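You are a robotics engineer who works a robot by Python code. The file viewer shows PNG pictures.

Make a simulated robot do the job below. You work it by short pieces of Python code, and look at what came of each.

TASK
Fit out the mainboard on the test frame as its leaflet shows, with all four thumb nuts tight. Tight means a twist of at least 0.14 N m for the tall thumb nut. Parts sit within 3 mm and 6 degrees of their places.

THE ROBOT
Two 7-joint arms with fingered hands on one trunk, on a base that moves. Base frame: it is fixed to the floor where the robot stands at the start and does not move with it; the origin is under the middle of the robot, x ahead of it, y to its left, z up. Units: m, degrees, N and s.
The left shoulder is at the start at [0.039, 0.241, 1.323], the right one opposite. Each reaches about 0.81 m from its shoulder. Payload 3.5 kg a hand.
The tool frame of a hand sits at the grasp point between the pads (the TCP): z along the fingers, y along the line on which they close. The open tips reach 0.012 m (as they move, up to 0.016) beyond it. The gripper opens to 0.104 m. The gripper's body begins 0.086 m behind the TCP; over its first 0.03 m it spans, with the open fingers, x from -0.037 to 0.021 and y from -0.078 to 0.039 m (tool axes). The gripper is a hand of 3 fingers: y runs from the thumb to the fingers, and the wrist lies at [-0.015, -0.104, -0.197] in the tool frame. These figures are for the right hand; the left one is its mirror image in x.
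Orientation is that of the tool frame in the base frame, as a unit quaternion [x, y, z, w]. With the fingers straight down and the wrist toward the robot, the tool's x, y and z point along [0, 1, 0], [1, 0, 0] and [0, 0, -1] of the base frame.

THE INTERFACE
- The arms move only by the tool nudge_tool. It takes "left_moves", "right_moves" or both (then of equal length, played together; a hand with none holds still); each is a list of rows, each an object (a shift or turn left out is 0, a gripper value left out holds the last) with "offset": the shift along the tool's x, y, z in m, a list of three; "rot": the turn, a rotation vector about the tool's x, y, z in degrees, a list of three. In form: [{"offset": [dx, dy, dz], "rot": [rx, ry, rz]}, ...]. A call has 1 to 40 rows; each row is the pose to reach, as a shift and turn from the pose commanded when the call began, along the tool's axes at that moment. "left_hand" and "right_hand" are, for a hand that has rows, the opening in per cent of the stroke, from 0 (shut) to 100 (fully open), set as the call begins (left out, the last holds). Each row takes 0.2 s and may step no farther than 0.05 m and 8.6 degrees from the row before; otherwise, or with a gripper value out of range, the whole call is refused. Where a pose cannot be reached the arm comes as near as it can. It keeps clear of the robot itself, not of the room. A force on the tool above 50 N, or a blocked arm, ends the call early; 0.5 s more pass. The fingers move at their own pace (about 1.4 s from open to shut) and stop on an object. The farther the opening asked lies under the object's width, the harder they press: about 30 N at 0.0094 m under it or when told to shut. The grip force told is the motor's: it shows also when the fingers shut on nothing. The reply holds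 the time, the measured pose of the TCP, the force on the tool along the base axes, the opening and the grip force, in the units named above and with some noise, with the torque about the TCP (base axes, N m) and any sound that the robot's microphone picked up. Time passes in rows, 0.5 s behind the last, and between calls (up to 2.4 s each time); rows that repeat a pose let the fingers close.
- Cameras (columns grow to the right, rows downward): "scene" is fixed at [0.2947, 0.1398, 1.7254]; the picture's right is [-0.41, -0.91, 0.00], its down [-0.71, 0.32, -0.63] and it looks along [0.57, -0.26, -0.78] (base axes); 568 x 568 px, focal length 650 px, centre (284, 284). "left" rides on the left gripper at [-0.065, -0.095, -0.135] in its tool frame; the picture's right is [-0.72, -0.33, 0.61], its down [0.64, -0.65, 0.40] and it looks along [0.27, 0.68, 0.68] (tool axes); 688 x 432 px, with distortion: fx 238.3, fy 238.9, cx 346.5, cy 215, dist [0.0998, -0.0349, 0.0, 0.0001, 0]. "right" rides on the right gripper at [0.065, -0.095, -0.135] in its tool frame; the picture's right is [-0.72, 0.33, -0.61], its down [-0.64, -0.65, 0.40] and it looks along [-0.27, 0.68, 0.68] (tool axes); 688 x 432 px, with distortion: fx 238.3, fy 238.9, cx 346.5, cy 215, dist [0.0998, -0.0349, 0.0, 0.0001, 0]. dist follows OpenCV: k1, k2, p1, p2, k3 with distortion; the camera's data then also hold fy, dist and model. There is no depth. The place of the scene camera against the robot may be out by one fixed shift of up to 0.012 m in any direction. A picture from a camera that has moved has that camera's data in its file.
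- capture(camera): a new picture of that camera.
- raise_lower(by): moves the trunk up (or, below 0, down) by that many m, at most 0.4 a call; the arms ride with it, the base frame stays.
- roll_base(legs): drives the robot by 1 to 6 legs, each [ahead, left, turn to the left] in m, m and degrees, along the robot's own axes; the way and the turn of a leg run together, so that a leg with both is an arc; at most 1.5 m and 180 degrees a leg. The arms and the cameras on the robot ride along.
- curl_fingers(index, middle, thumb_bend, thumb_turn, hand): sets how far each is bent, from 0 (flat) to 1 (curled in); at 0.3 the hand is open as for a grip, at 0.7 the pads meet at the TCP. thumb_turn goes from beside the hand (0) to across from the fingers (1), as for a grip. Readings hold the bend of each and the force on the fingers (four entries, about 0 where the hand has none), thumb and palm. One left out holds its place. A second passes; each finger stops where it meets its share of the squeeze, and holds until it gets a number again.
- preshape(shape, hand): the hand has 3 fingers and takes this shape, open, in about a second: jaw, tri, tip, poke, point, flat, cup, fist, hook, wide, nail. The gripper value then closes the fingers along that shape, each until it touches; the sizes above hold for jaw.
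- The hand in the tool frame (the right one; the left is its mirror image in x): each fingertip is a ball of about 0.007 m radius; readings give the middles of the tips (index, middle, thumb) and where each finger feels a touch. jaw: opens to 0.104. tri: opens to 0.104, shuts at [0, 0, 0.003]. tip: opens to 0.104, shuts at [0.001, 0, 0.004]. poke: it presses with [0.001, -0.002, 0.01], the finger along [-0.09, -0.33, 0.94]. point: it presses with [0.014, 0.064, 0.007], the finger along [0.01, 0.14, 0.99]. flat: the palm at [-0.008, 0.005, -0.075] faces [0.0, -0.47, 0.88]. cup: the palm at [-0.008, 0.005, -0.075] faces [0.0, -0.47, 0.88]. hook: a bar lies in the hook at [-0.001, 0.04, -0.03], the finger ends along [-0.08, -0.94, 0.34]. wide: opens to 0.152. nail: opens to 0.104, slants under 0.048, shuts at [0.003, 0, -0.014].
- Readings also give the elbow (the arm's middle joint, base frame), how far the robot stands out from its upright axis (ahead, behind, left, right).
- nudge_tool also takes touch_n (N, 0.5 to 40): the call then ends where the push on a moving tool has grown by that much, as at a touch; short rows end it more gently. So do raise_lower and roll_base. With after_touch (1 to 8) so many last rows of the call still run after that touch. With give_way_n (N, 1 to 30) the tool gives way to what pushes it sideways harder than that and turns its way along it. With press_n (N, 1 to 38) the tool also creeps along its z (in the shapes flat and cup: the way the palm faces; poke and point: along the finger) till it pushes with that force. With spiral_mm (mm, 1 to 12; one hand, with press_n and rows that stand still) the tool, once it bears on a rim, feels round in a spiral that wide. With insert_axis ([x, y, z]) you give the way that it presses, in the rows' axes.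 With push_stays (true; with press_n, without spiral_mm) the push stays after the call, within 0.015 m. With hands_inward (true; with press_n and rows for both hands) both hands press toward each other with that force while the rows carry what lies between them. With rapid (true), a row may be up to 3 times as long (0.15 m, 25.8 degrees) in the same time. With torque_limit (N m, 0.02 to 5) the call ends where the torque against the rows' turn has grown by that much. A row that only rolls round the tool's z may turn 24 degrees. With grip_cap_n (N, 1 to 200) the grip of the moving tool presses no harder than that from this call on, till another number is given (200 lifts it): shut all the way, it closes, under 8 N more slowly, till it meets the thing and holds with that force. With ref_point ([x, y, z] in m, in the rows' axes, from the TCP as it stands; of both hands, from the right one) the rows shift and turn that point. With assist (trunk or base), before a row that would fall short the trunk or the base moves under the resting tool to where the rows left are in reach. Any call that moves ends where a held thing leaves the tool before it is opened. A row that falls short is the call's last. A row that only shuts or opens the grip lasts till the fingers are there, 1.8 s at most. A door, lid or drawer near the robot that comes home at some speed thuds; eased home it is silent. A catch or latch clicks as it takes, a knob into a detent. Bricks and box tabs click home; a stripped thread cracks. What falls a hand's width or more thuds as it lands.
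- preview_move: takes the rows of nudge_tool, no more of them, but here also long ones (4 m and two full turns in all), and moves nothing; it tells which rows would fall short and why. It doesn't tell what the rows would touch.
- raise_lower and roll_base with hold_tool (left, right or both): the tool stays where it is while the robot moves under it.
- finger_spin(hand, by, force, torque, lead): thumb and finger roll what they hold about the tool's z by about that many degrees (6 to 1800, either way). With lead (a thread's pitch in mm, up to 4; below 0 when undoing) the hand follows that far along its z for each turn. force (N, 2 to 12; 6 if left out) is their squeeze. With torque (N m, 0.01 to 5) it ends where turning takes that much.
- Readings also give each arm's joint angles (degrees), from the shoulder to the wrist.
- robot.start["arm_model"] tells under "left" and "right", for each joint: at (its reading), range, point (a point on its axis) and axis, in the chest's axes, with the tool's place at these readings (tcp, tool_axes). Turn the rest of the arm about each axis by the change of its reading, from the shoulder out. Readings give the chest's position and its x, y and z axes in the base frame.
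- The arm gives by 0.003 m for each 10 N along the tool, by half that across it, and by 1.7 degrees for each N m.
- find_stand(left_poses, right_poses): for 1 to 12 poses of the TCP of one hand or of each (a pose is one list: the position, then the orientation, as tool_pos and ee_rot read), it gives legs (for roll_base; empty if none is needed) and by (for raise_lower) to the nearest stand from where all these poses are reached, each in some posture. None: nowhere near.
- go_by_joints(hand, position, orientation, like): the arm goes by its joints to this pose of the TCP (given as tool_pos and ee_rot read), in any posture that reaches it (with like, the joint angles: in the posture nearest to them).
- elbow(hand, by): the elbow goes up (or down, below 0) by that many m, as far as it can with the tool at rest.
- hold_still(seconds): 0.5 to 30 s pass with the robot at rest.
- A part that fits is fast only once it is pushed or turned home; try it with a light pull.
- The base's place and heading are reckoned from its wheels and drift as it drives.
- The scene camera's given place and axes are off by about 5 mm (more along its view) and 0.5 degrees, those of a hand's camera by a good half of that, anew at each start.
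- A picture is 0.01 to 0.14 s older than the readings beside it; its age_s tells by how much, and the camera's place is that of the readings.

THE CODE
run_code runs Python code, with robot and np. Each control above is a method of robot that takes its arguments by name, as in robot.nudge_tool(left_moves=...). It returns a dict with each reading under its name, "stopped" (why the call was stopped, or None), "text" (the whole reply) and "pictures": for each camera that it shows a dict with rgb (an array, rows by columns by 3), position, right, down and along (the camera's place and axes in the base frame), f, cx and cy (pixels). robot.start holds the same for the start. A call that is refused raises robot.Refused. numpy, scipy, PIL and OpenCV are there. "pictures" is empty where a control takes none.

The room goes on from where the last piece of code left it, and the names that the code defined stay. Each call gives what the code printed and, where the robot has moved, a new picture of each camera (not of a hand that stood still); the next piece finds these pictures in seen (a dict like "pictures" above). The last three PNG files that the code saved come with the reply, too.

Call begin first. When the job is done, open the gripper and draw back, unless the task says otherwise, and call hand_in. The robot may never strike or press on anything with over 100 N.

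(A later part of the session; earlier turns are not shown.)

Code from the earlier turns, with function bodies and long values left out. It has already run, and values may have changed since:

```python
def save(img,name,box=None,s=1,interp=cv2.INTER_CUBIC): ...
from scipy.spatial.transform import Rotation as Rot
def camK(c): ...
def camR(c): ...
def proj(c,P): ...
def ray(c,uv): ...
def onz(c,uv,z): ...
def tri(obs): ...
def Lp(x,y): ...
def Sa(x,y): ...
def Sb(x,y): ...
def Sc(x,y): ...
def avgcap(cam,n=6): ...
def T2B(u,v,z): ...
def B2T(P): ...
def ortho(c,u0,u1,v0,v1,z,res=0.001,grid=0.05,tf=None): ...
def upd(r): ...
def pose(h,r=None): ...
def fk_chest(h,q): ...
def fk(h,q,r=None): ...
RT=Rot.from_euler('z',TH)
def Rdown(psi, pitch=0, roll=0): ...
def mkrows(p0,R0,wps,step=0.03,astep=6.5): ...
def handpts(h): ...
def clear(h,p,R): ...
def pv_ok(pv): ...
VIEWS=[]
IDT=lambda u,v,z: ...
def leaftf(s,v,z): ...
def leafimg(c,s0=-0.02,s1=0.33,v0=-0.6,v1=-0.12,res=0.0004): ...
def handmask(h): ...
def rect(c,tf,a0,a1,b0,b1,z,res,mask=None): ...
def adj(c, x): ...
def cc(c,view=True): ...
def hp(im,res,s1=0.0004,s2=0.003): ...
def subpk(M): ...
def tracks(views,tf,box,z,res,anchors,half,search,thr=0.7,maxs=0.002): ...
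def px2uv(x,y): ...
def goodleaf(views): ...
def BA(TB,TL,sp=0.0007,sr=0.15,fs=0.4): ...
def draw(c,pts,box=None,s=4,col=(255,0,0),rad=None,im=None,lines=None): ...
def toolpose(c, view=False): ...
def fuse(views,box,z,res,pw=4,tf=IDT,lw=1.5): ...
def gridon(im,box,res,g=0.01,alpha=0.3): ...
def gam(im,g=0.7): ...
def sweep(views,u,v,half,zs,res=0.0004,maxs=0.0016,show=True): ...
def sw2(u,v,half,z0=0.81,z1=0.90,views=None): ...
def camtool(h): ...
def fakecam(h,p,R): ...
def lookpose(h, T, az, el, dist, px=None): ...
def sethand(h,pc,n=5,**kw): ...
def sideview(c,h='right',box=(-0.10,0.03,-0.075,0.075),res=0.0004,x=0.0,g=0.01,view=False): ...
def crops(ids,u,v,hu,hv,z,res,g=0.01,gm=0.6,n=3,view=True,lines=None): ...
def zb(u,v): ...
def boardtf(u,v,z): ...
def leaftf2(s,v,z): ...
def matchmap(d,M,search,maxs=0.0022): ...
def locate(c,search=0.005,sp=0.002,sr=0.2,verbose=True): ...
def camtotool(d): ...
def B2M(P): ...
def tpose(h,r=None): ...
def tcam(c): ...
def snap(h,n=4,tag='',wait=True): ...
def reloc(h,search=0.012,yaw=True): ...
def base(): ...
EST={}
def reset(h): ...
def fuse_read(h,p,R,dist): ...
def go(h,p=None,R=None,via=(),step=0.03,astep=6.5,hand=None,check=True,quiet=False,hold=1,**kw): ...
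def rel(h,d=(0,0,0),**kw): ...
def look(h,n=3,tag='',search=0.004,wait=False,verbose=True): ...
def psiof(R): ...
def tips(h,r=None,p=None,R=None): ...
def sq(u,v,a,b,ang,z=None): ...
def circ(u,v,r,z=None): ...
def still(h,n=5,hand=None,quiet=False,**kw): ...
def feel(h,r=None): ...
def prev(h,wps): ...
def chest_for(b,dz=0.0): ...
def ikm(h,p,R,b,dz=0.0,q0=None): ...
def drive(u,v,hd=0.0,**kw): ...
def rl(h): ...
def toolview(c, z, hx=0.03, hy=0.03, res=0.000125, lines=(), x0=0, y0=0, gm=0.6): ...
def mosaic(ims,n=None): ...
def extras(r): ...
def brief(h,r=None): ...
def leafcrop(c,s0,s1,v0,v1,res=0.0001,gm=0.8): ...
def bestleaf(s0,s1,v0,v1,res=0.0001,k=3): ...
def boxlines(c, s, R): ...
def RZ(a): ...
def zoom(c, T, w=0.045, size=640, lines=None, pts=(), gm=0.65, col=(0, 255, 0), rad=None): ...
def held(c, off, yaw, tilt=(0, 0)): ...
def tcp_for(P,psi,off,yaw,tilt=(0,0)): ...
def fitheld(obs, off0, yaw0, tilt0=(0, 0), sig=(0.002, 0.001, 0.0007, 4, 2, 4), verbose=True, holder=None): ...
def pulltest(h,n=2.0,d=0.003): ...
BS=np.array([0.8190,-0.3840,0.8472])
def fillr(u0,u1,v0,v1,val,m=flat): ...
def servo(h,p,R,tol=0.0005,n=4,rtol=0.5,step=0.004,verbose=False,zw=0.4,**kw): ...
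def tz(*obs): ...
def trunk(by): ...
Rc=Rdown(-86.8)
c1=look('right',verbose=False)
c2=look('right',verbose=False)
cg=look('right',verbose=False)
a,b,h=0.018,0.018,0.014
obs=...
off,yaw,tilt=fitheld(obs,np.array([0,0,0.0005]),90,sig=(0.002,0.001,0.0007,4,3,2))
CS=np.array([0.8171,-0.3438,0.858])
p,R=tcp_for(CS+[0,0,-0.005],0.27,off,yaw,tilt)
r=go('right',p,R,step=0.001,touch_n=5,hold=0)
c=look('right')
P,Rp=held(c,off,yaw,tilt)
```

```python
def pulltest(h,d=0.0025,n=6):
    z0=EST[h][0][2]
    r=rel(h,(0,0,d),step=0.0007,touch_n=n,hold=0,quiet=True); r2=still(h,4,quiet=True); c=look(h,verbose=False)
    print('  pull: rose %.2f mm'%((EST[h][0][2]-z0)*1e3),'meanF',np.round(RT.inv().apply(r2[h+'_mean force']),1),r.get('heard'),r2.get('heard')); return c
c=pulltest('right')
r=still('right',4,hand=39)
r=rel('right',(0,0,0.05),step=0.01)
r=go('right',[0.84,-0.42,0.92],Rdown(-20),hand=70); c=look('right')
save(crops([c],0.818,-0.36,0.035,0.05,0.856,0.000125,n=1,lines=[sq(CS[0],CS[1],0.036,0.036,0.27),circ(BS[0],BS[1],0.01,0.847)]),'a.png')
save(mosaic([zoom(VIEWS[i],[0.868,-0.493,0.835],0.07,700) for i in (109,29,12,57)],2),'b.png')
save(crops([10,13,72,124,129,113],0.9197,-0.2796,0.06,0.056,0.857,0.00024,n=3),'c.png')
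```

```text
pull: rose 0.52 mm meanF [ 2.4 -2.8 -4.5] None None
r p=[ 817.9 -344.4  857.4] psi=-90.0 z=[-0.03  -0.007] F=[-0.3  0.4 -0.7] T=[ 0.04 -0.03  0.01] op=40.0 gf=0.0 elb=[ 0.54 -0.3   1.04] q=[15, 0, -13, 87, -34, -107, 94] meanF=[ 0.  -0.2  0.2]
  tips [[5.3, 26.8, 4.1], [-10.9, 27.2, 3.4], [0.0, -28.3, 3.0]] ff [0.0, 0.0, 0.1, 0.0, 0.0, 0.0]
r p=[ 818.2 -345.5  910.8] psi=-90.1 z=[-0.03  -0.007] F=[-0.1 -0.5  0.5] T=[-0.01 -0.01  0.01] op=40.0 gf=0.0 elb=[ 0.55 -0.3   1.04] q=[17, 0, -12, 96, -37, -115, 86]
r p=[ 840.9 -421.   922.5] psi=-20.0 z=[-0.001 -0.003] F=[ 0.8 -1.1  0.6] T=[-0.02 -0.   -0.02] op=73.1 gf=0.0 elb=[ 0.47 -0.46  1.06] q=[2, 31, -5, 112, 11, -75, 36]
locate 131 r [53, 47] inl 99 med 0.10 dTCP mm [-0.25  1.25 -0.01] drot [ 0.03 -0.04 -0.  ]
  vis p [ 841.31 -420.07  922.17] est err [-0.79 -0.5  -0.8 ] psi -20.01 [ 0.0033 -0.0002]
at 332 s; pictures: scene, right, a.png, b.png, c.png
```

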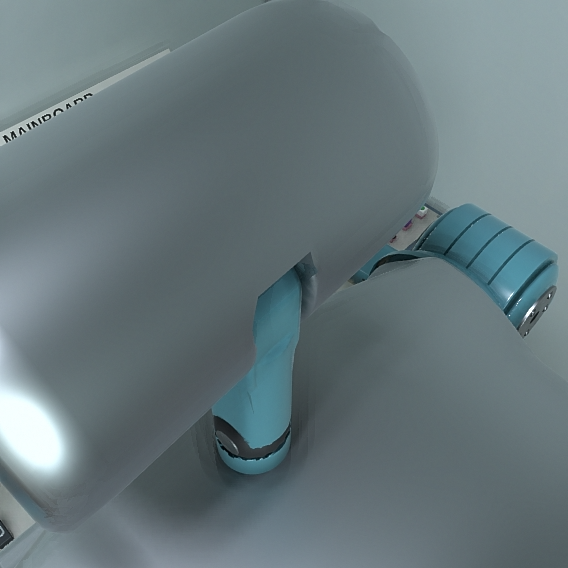

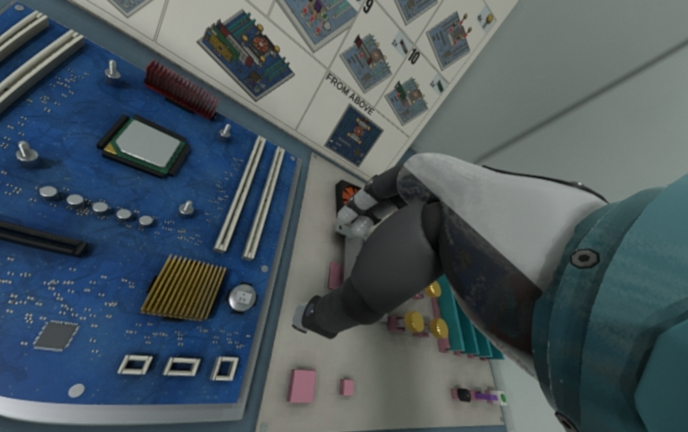

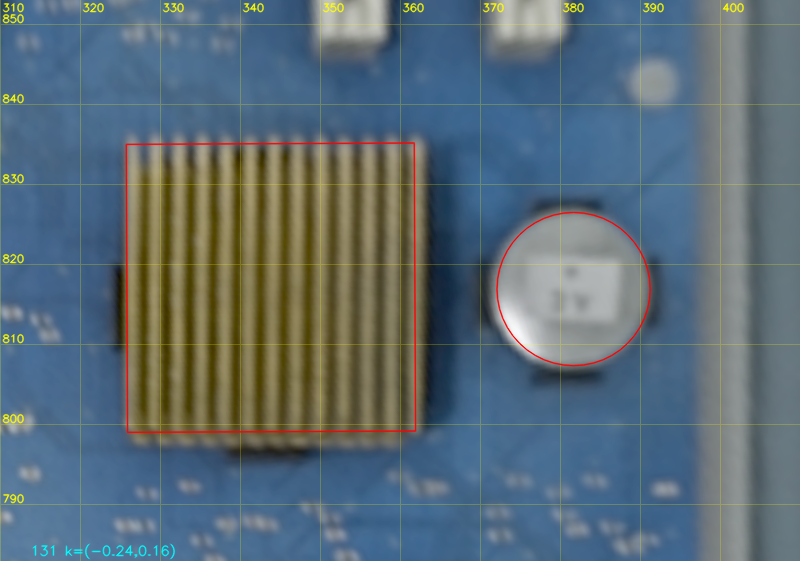

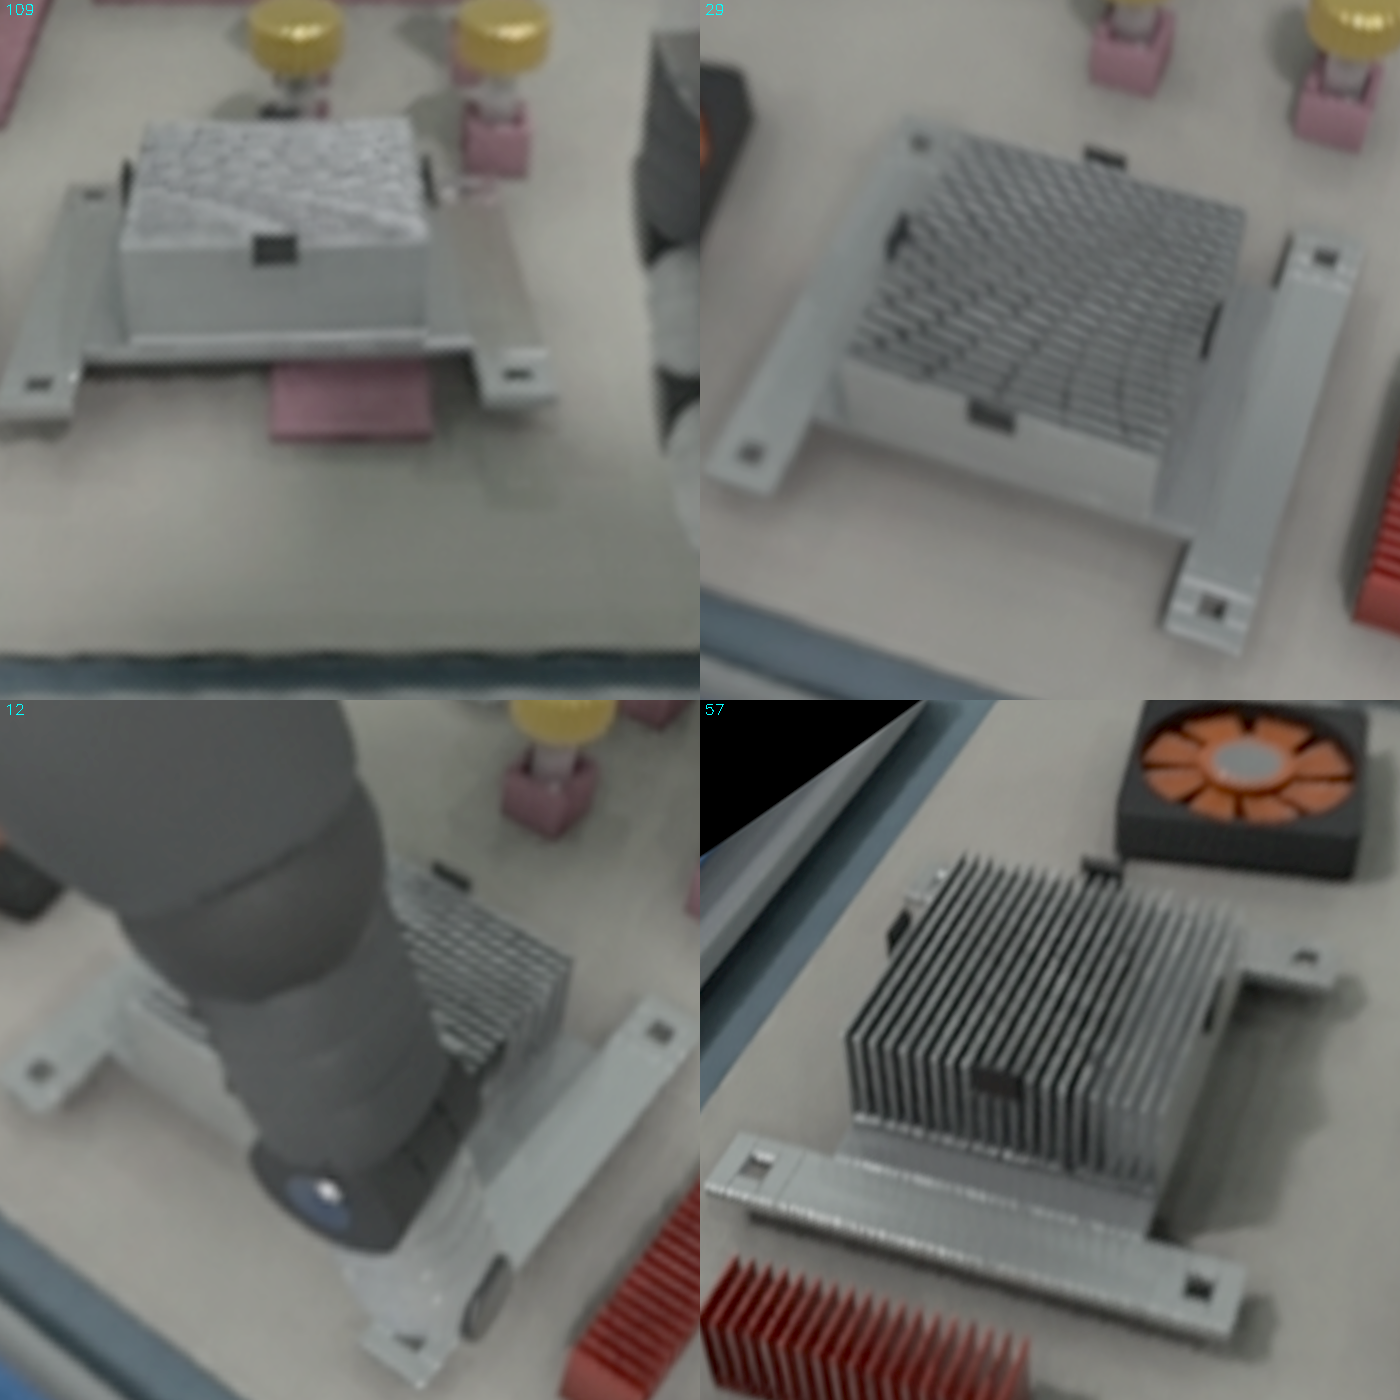

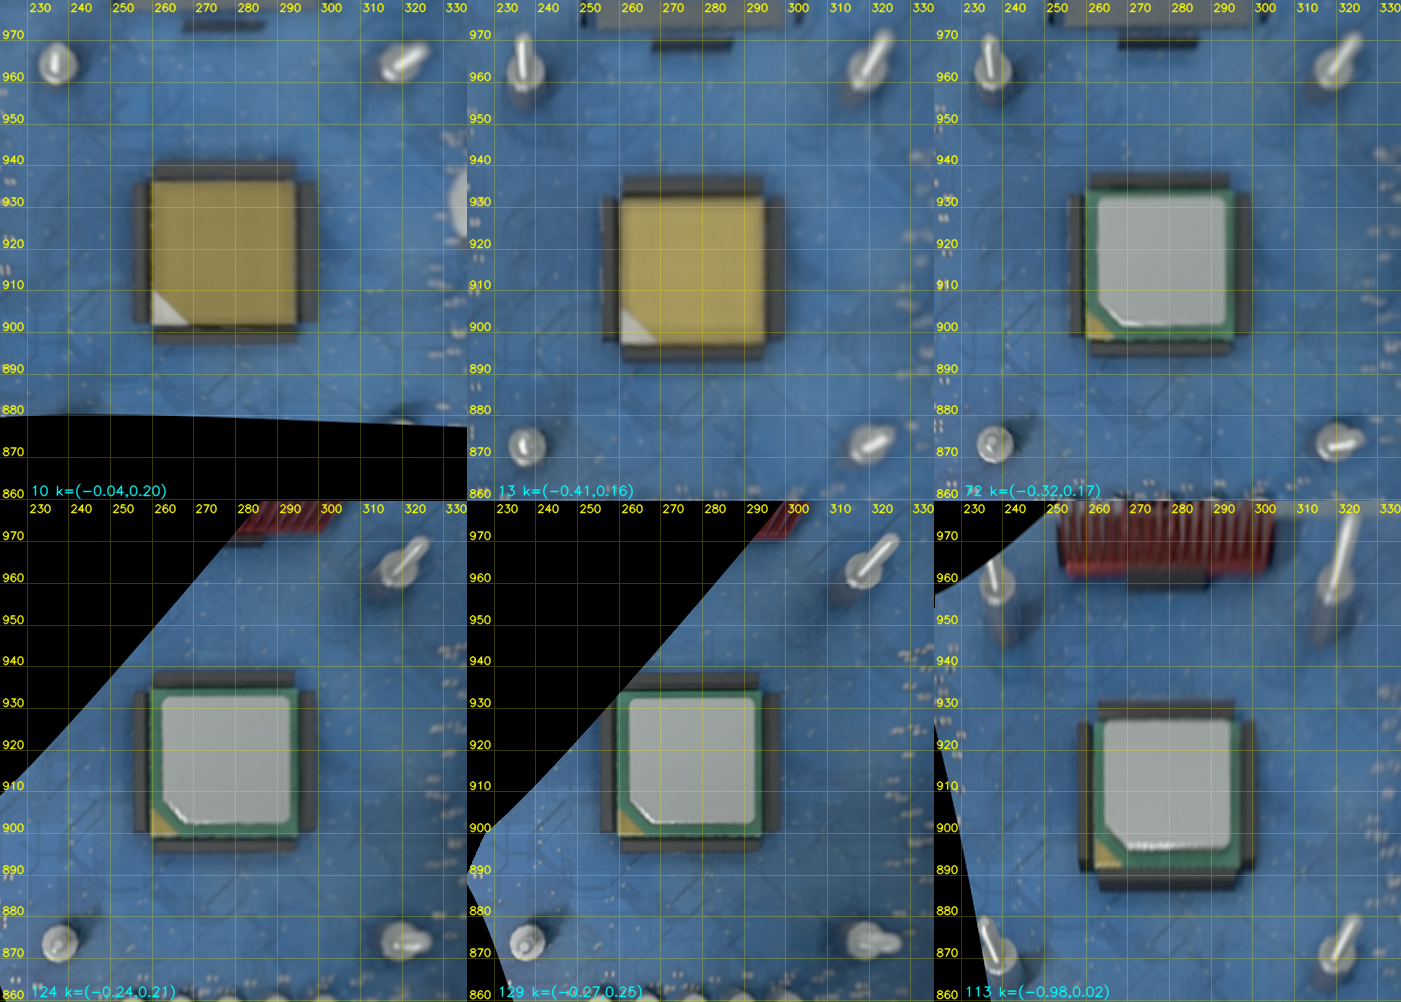

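```python
CO=[sq(0.8678,-0.4932,0.060,0.060,0.27,0.857),sq(0.8217,-0.4932,0.014,0.098,0.27,0.833),sq(0.914,-0.4932,0.014,0.098,0.27,0.833)]
save(mosaic([zoom(VIEWS[i],[0.868,-0.493,0.835],0.08,460,CO) for i in (63,64,65,71,72,73,74,91,124)],3),'a.png')
print([(i,VIEWS[i]['r']['time']) for i in (63,64,65,71,72,73,74,91)])
```

```text
[(63, 163.9), (64, 171.1), (65, 173.7), (71, 179.6), (72, 186.2), (73, 191.5), (74, 192.7), (91, 223.6)]
at 332 s; pictures: a.png
```

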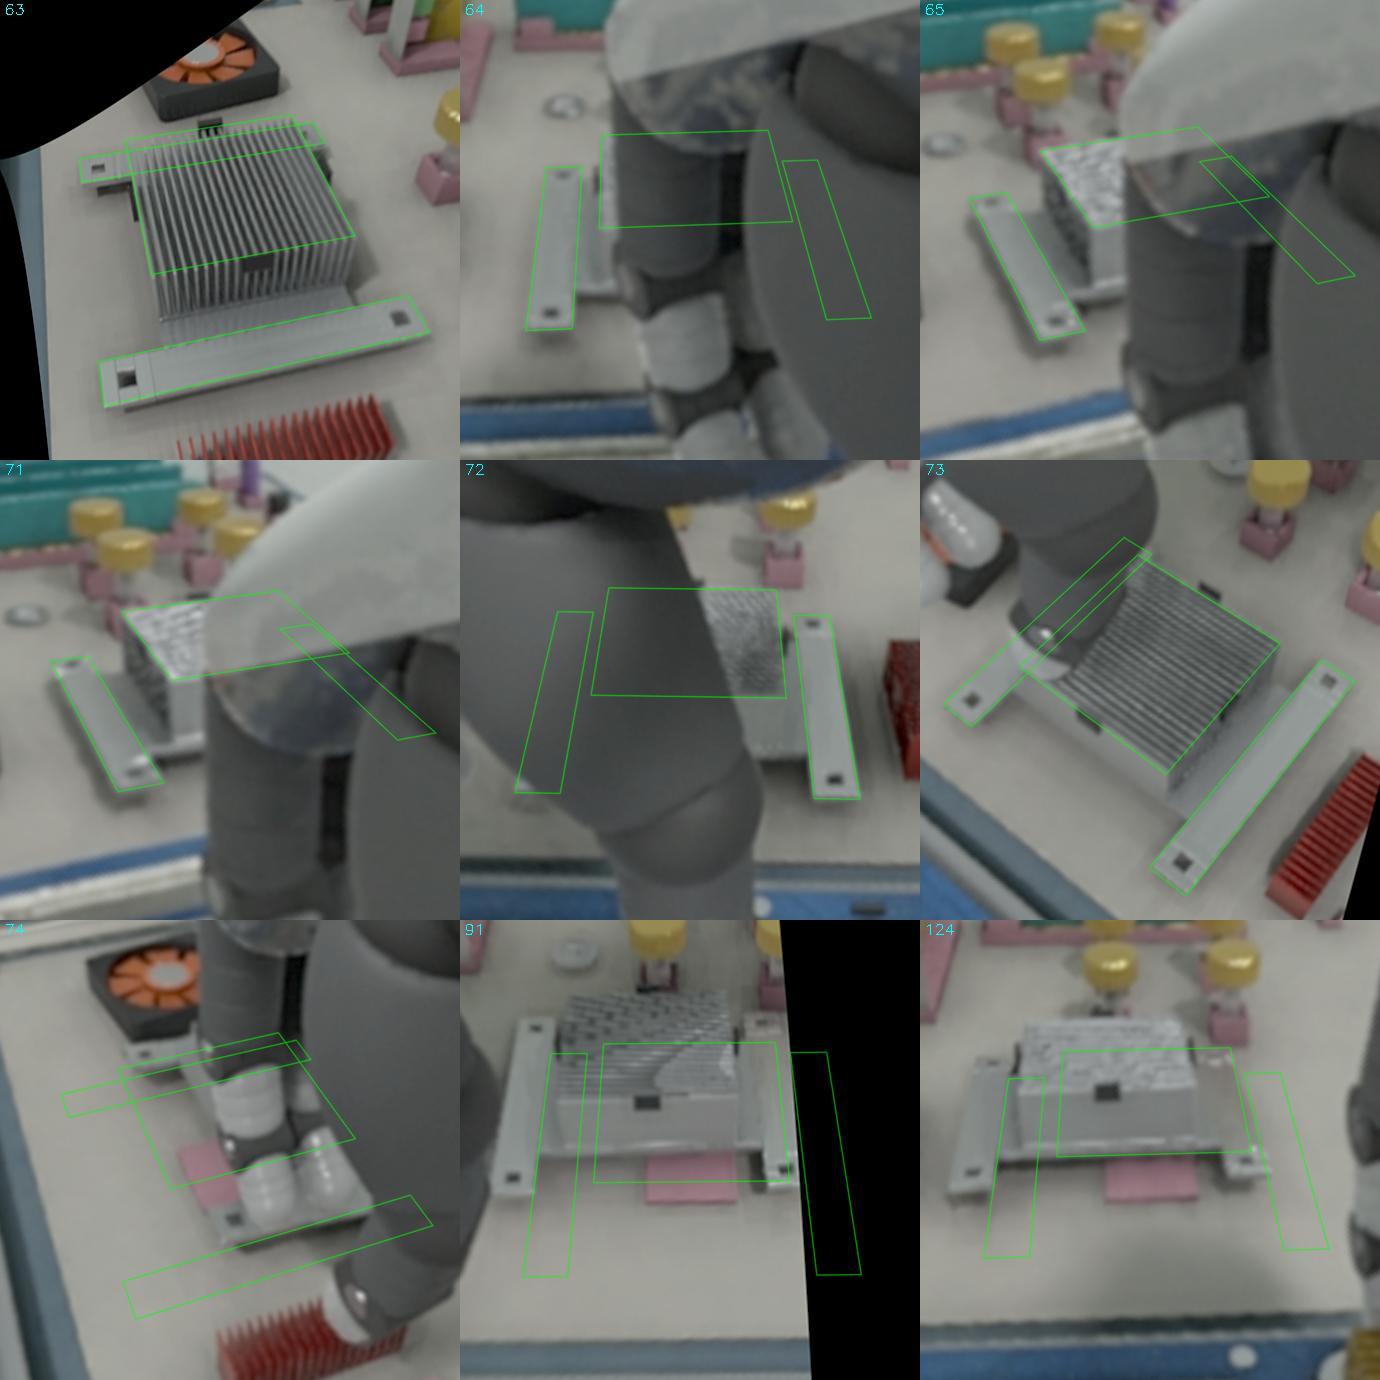

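```python
r=go('right',[0.86,-0.40,0.95],Rdown(0),hand=100)
drive(0.415,-0.19); c=rl('right')
r=go('right',[0.93,-0.60,0.94],Rdown(0)); cA=look('right',4)
r=go('right',[0.86,-0.60,0.93],Rdown(-15)); cB=look('right',4)
save(mosaic([crops([cA,cB],0.882,-0.522,0.065,0.065,0.833,0.00019,n=2,gm=0.8),crops([cA,cB],0.882,-0.522,0.065,0.065,0.857,0.00019,n=2,gm=0.8)],1),'a.png')
```

```text
r p=[ 858.7 -399.9  949.7] psi=-0.0 z=[-0.011  0.002] F=[ 0.1  0.2 -0.3] T=[ 0.02 -0.03  0.  ] op=95.9 gf=0.1 elb=[ 0.5  -0.5   1.09] q=[8, 38, -8, 111, 28, -72, 20]
base [ 0.412 -0.187  0.066] None [0.531, 0.24, 0.532, 0.499] {}
locate 132 r [26, 54] inl 78 med 0.09 dTCP mm [-0.71  1.56 -0.11] drot [ 0.07 -0.03  0.11]
r p=[ 929.6 -598.7  939.7] psi=0.1 z=[-0.008 -0.003] F=[-0.3 -0.5  0. ] T=[-0.   -0.04 -0.01] op=95.9 gf=0.1 elb=[ 0.55 -0.62  1.11] q=[20, 40, -8, 87, 38, -63, 5]
locate 133 r [2, 33] inl 33 med 0.07 dTCP mm [ 1.38 -0.11 -0.29] drot [ 0.13 -0.03  0.01]
  vis p [ 931.76 -599.96  939.95] est err [-1.84  0.22 -0.02] psi 0.05 [-0.0026  0.0007]
r p=[ 857.8 -599.7  929.3] psi=-14.9 z=[ 0.    -0.004] F=[0.3 0.4 0.2] T=[-0.05 -0.01  0.01] op=95.9 gf=0.0 elb=[ 0.48 -0.62  1.09] q=[1, 39, 0, 106, 24, -68, 27]
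locate 134 r [2, 17] inl 18 med 0.11 dTCP mm [ 1.47 -0.49 -0.82] drot [ 0.1  -0.12 -0.01]
  vis p [ 859.06 -601.23  928.79] est err [0.44 1.3  1.05] psi -14.98 [ 0.004  -0.0009]
at 343 s; pictures: scene, right, left, a.png
```

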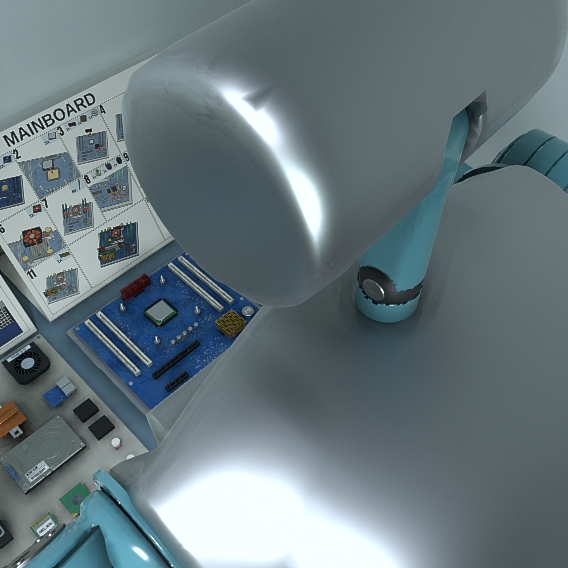

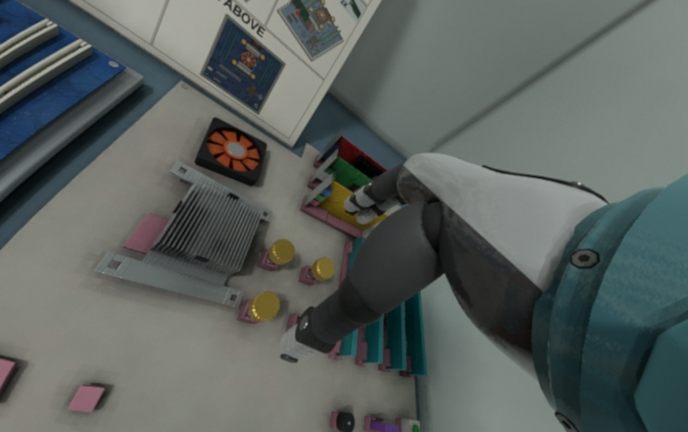

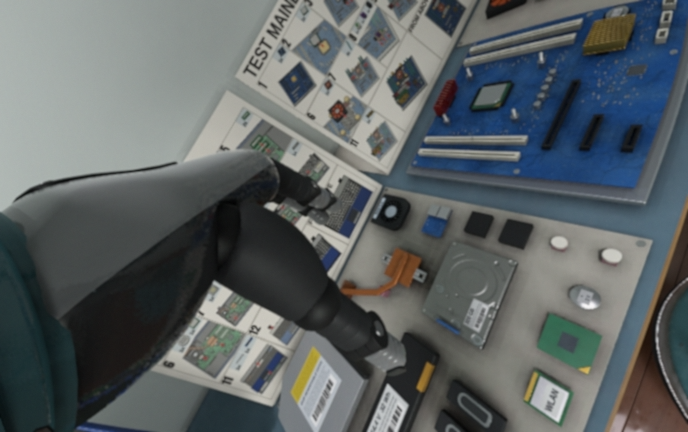

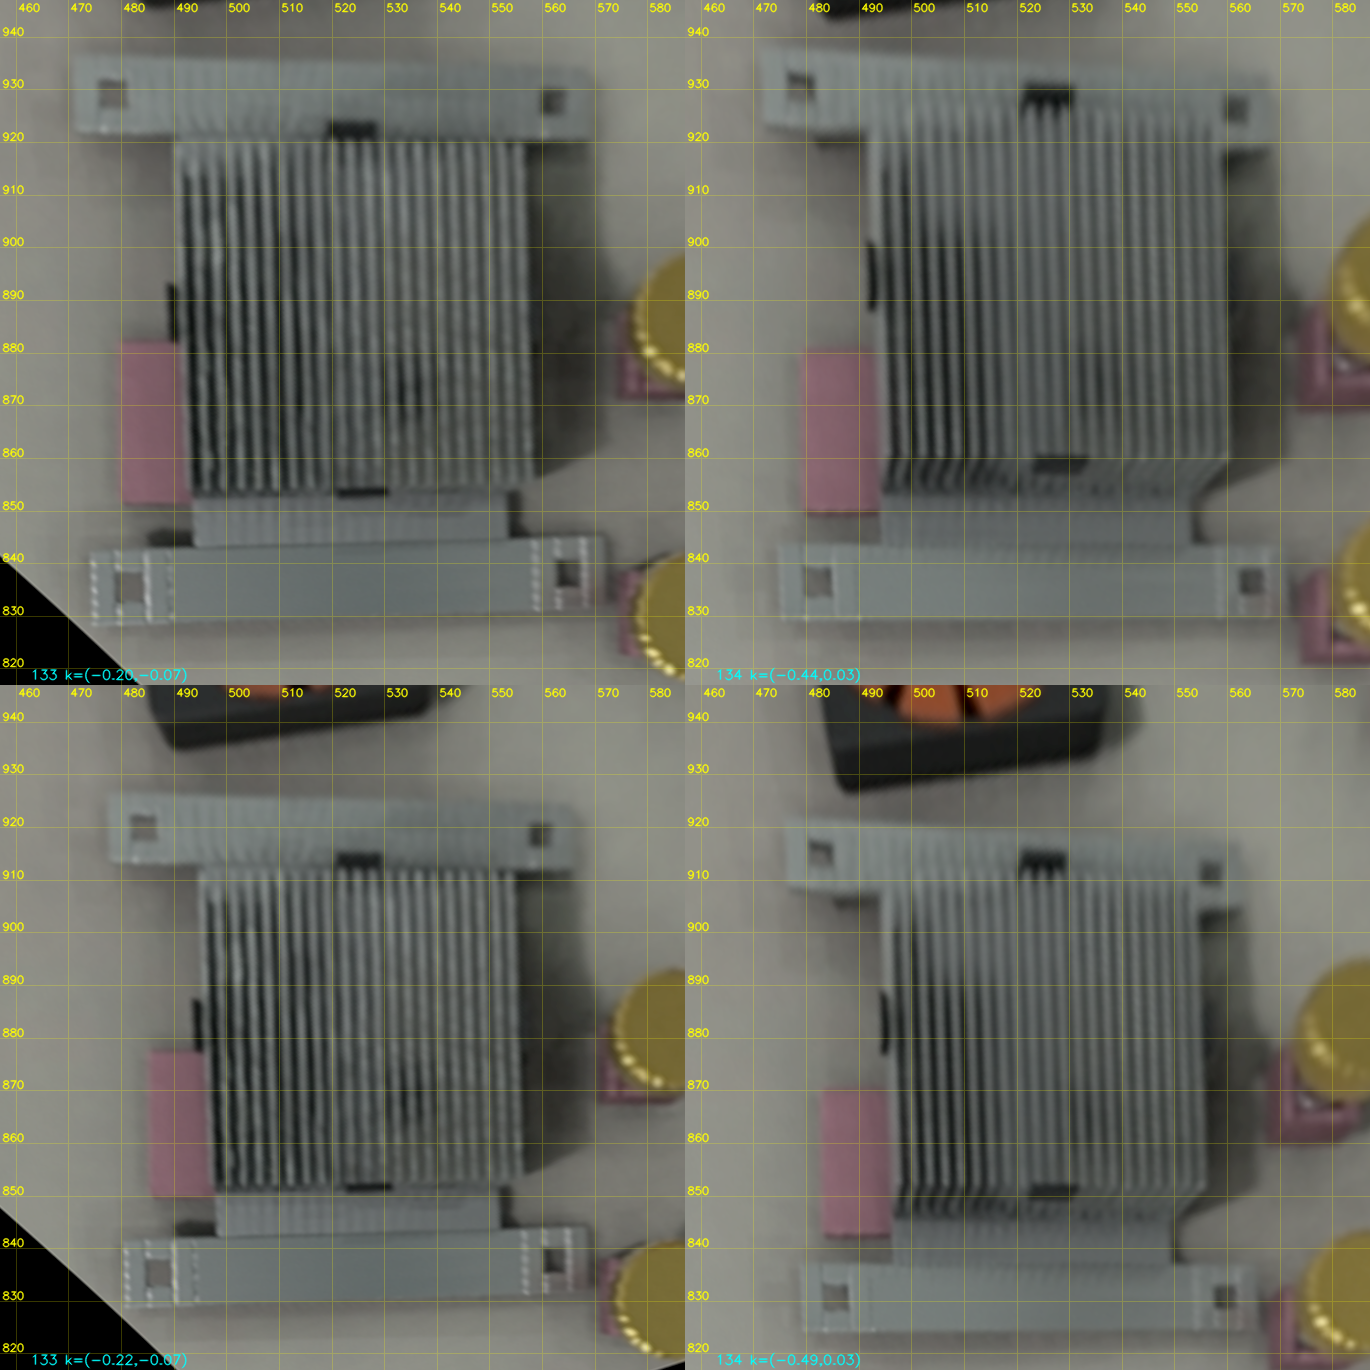

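```python
def tri_o(*obs):
    # obs: (view, u, v, z of the ortho plane)
    P,e=tri([(cc(VIEWS[i]),proj(cc(VIEWS[i]),[u/1e3,-v/1e3,z])[0]) for i,u,v,z in obs]); return P,round(float(np.abs(e).max()),2)
H=[tri_o((133,929,478.4,.833),(134,930.2,478.8,.833)),tri_o((133,927.6,562,.833),(134,926.2,561.4,.833)),tri_o((133,835.5,481.5,.833),(134,836.6,482,.833)),tri_o((133,838,564.8,.833),(134,836.6,564.6,.833))]
for P,e in H: print(P*1e3,e)
def kabsch(A,B):
    a,b=A.mean(0),B.mean(0); R,_=Rot.align_vectors(B-b,A-a); return b-R.apply(a),R
HM_=np.array([[0.046,0.042,0],[0.046,-0.042,0],[-0.046,0.042,0],[-0.046,-0.042,0]])
t,Rk=kabsch(HM_,np.array([P for P,e in H])); print(t*1e3,Rk.as_euler('xyz',degrees=True))
def coolerlines(t,R):
    f=lambda L:[R.apply(np.array(l,float))+t for l in L]
    return f([sq(0,0,0.06,0.06,0,0.024),sq(0.046,0,0.014,0.098,0,0),sq(-0.046,0,0.014,0.098,0,0)]+[sq(x,y,0.005,0.005,0,0) for x,y,z in HM_])
STUD0=[(0.9197+a,-0.2796+b) for a in(0.046,-0.046) for b in(0.042,-0.042)]
save(mosaic([zoom(VIEWS[i],t,0.075,460,coolerlines(t,Rk)) for i in (133,134,124,132,93,109)],3),'a.png')
ims=[]
for su,sv in STUD0:
    for i in (131,113,132,129):
        ims.append(zoom(VIEWS[i],[su,sv,0.856],0.017,300,[[(su,sv,0.843),(su,sv,0.867)],circ(su,sv,0.004,0.851),circ(su,sv,0.002,0.866)]))
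save(mosaic(ims,4),'b.png')
```

```text
[ 927.1868 -479.5377  837.6815] 0.0
[ 929.8092 -562.548   827.2285] 0.0
[ 835.4552 -482.6458  837.7852] 0.1
[ 838.0136 -565.5796  827.4796] 0.2
[ 882.6162 -522.5778  832.5437] [7.127  0.1171 1.8651]
at 343 s; pictures: a.png, b.png
```

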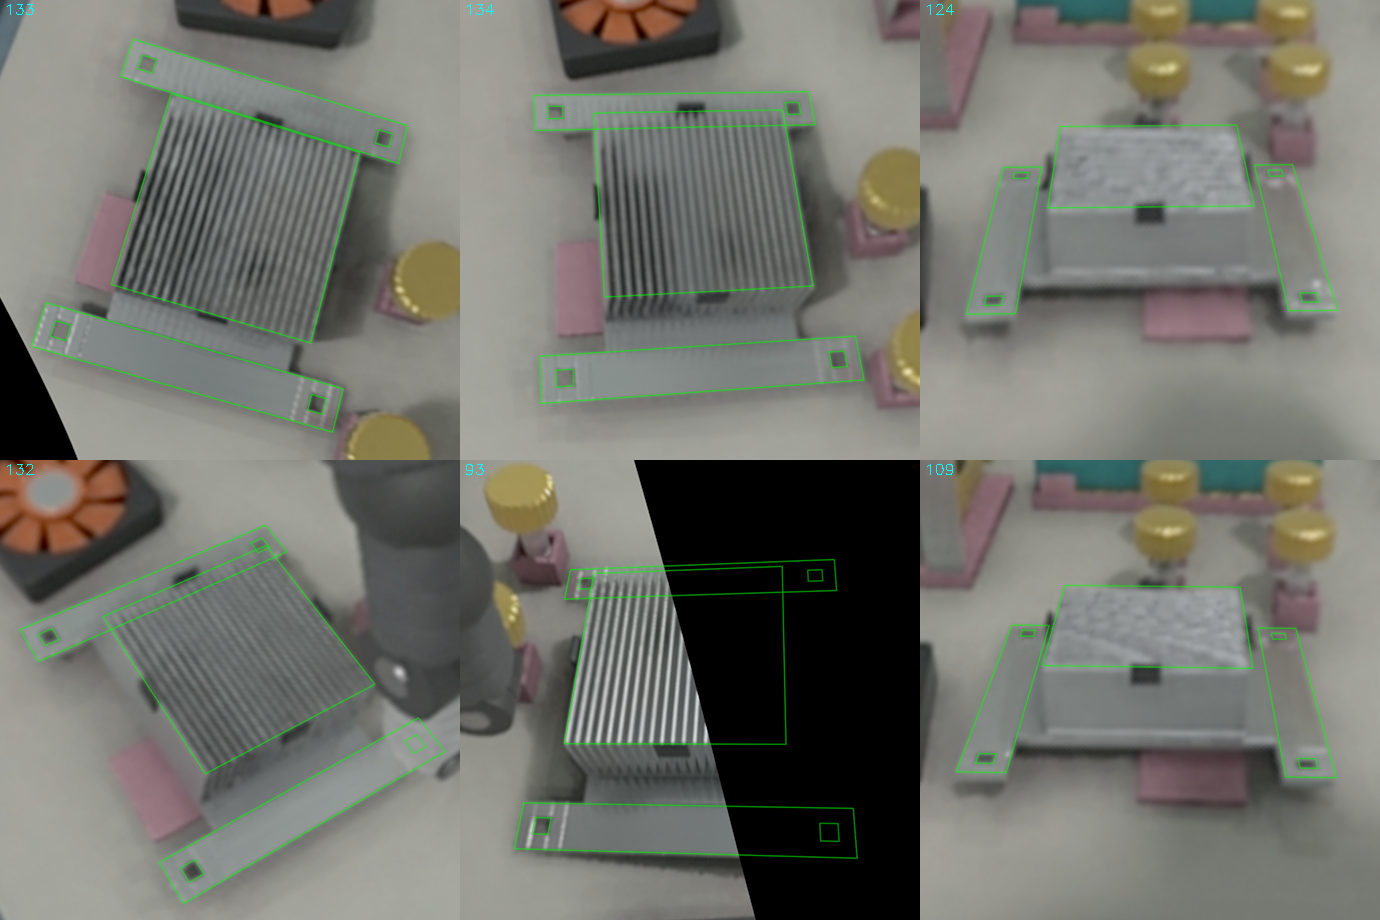

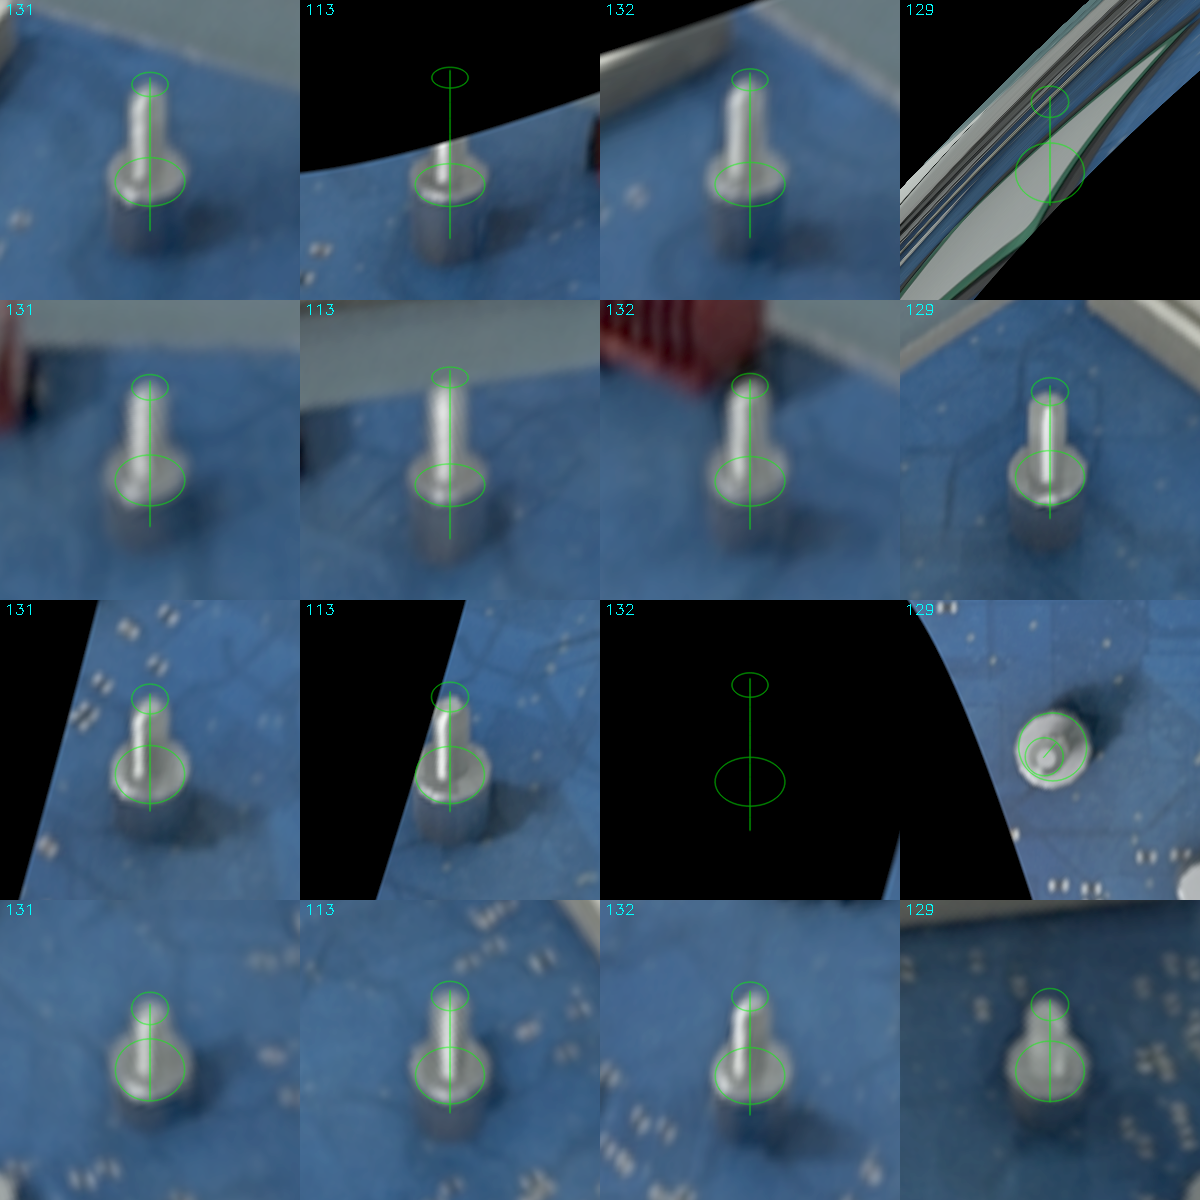

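```python
Rg=Rk*Rdown(0); pg=t+Rk.apply([0,0,0.0165]); up=Rk.apply([0,0,1.])
print(pg)
r=go('right',pg+up*0.055,Rg,hand=70,step=0.015); c=look('right')
c=servo('right',pg+up*0.03,Rg,tol=0.001,n=2)
im1=zoom(c,t+up*0.02,0.075,600,coolerlines(t,Rk),pts=tips('right'),rad=0.007)
r=go('right',pg,Rg,step=0.004,touch_n=4,hold=0); c=look('right')
save(mosaic([im1,zoom(c,t+up*0.02,0.075,600,coolerlines(t,Rk),pts=tips('right'),rad=0.007)]),'a.png')
```

```text
[ 0.8827 -0.5246  0.8489]
r p=[ 881.3 -529.2  902.7] psi=2.0 z=[-0.011  0.12 ] F=[ 0.3  0.1 -0.1] T=[ 0.01 -0.01  0.  ] op=73.2 gf=0.2 elb=[ 0.5  -0.61  1.09] q=[7, 38, -7, 98, 38, -59, 12]
locate 135 r [17, 40] inl 56 med 0.08 dTCP mm [ 0.46 -0.42 -0.39] drot [ 0.04 -0.02  0.03]
  vis p [ 882.21 -529.99  903.8 ] est err [ 0.41 -0.89 -0.52] psi 1.88 [-0.0067  0.1234]
servo 1 p [ 882.69 -527.97  878.79] err [-0.21  0.37  0.11] rot [-0.01  0.   -0.04] F [-0.2  0.7  0. ]
r p=[ 881.1 -524.9  849.3] psi=1.9 z=[-0.011  0.12 ] F=[ 0.8 -0.2  0.1] T=[-0.   -0.03 -0.02] op=72.8 gf=0.0 elb=[ 0.5  -0.59  1.07] q=[7, 34, -10, 89, 36, -51, 8]
locate 137 r [10, 23] inl 32 med 0.10 dTCP mm [ 0.21 -0.75 -0.34] drot [-0.03 -0.06 -0.07]
  vis p [ 882.61 -525.28  848.88] est err [-0.05  0.63  0.07] psi 1.84 [-0.0061  0.1235]
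at 351 s; pictures: scene, right, a.png
```

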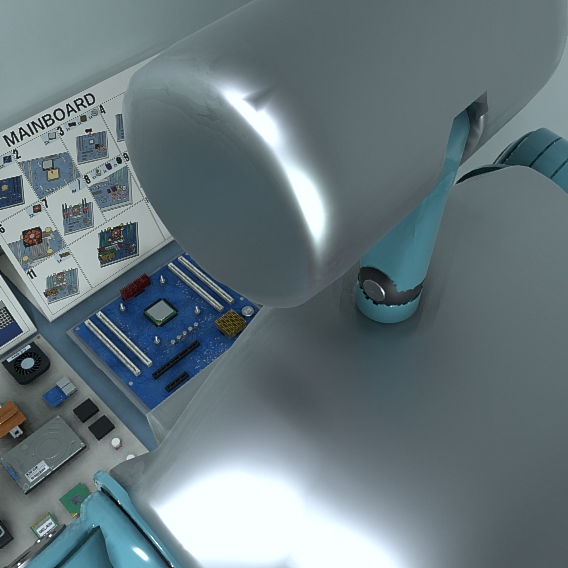

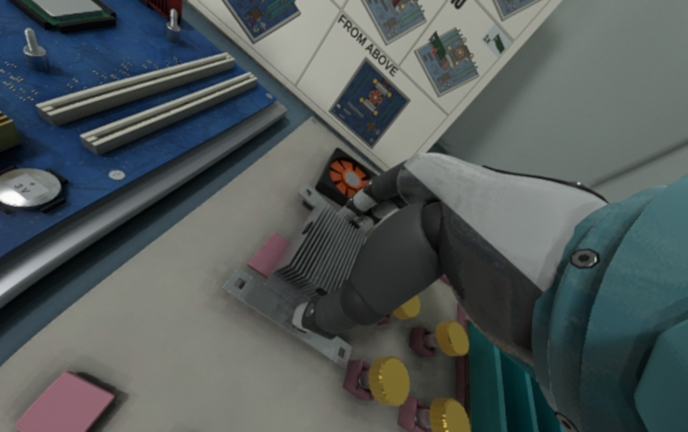

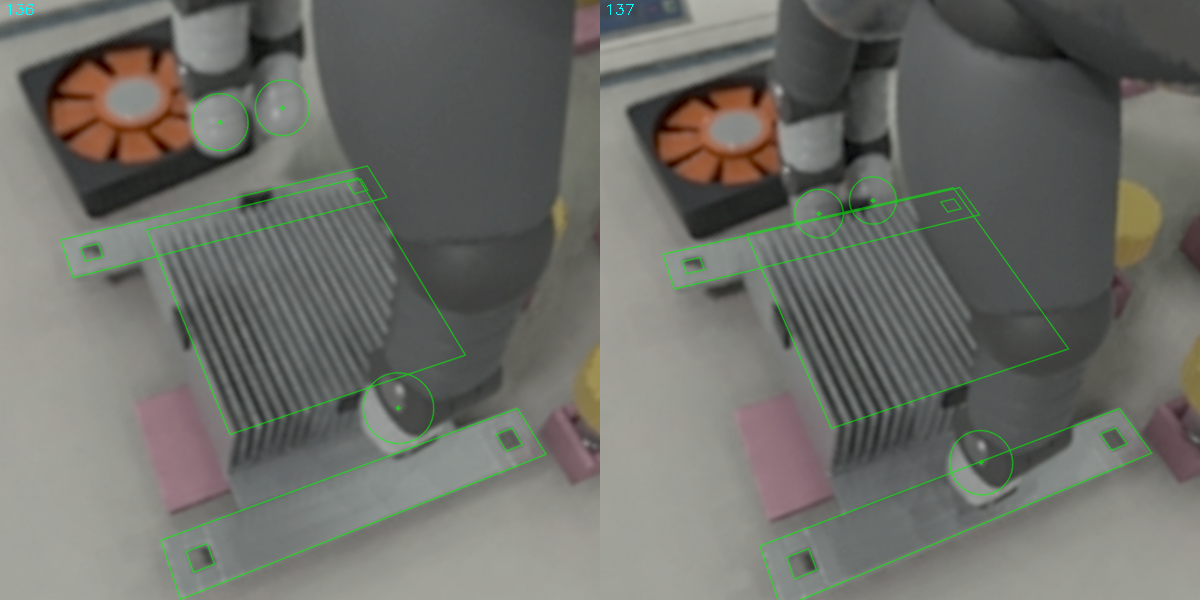

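```python
r=still('right',8,hand=0,grip_cap_n=20); cg=look('right')
p0=EST['right'][0]
r=go('right',p0+[0,0.012,0.012],via=[(p0+[0,0.001,0.004],EST['right'][1])],step=0.003,touch_n=8,hold=1); feel('right')
assert not r['stopped']
r=go('right',p0+[0,0.025,0.065],Rdown(0.27),via=[(p0+[0,0.018,0.04],EST['right'][1])],step=0.008,astep=2); r=still('right',3)
c=look('right')
pgr,Rgr=camtotool(cc(cg)); off=Rgr.inv().apply(t-pgr); print(off); yaw=0
P,Rp=held(c,off,0)
save(mosaic([zoom(c,P,0.075,900,coolerlines(P,Rp))]),'a.png')
```

```text
r p=[ 881.3 -524.9  849. ] psi=1.9 z=[-0.011  0.12 ] F=[ 0.1  0.3 -0.4] T=[ 0.    0.   -0.02] op=53.3 gf=19.9 elb=[ 0.5  -0.59  1.07] q=[7, 34, -10, 89, 36, -51, 8] {'right_touch': [[0.0064, 0.0312, 0.004], [-0.011, 0.0313, 0.0043], [0.0, -0.0302, -0.0006]]} meanF=[ 0.1  0.1 -0.1]
  tips [[6.8, 34.6, 4.2], [-11.6, 35.2, 3.9], [-0.2, -33.2, 3.4]] ff [12.3, 8.0, 0.2, 0.1, 20.3, 0.0]
locate 138 r [8, 24] inl 30 med 0.10 dTCP mm [ 0.23 -0.85 -0.11] drot [-0.02 -0.03 -0.05]
  vis p [ 882.8  -525.3   848.73] est err [-0.18  0.02  0.15] psi 1.85 [-0.0063  0.124 ]
r p=[ 881.1 -511.9  861.3] psi=1.9 z=[-0.01   0.121] F=[ 0.7  0.5 -2.1] T=[-0.01 -0.03 -0.02] op=53.3 gf=20.2 elb=[ 0.5  -0.59  1.07] q=[7, 33, -10, 92, 34, -54, 11] {'right_touch': [[0.0061, 0.0315, 0.0041], [-0.0107, 0.0313, 0.0034], [0.0001, -0.0298, -0.0015]]}
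  tips [[6.8, 34.6, 4.2], [-11.6, 35.2, 3.9], [-0.2, -33.2, 3.4]] ff [12.3, 7.8, 0.1, 0.1, 19.9, 0.1]
r p=[ 880.8 -499.5  913.9] psi=0.2 z=[0.    0.003] F=[ 0.4  0.  -1.7] T=[ 0.02  0.   -0.01] op=52.8 gf=19.9 elb=[ 0.51 -0.59  1.08] q=[9, 33, -12, 105, 23, -67, 20] {'right_touch': [[0.0063, 0.0301, 0.0041], [-0.0106, 0.0307, 0.0039], [0.0004, -0.0301, -0.0017]]}
r p=[ 880.8 -499.7  913.7] psi=0.2 z=[0.    0.003] F=[-0.6  0.6 -2. ] T=[ 0.01 -0.   -0.01] op=53.0 gf=19.8 elb=[ 0.51 -0.59  1.08] q=[9, 33, -12, 105, 23, -67, 20] {'right_touch': [[0.0059, 0.0316, 0.0041], [-0.0111, 0.0307, 0.0039], [-0.0011, -0.0295, -0.0008]]} meanF=[-0.2 -0.1 -2. ]
  tips [[6.8, 34.6, 4.2], [-11.3, 36.4, 4.1], [-1.0, -34.3, 2.6]] ff [12.4, 8.3, 0.1, 0.0, 20.4, 0.0]
locate 139 r [20, 42] inl 59 med 0.08 dTCP mm [0.89 0.37 0.44] drot [0.05 0.03 0.  ]
  vis p [ 883.25 -500.46  914.57] est err [-0.76  0.28 -0.82] psi 0.06 [0.0022 0.0048]
[ 0.0007 -0.0001  0.0164]
at 359 s; pictures: scene, right, a.png
```

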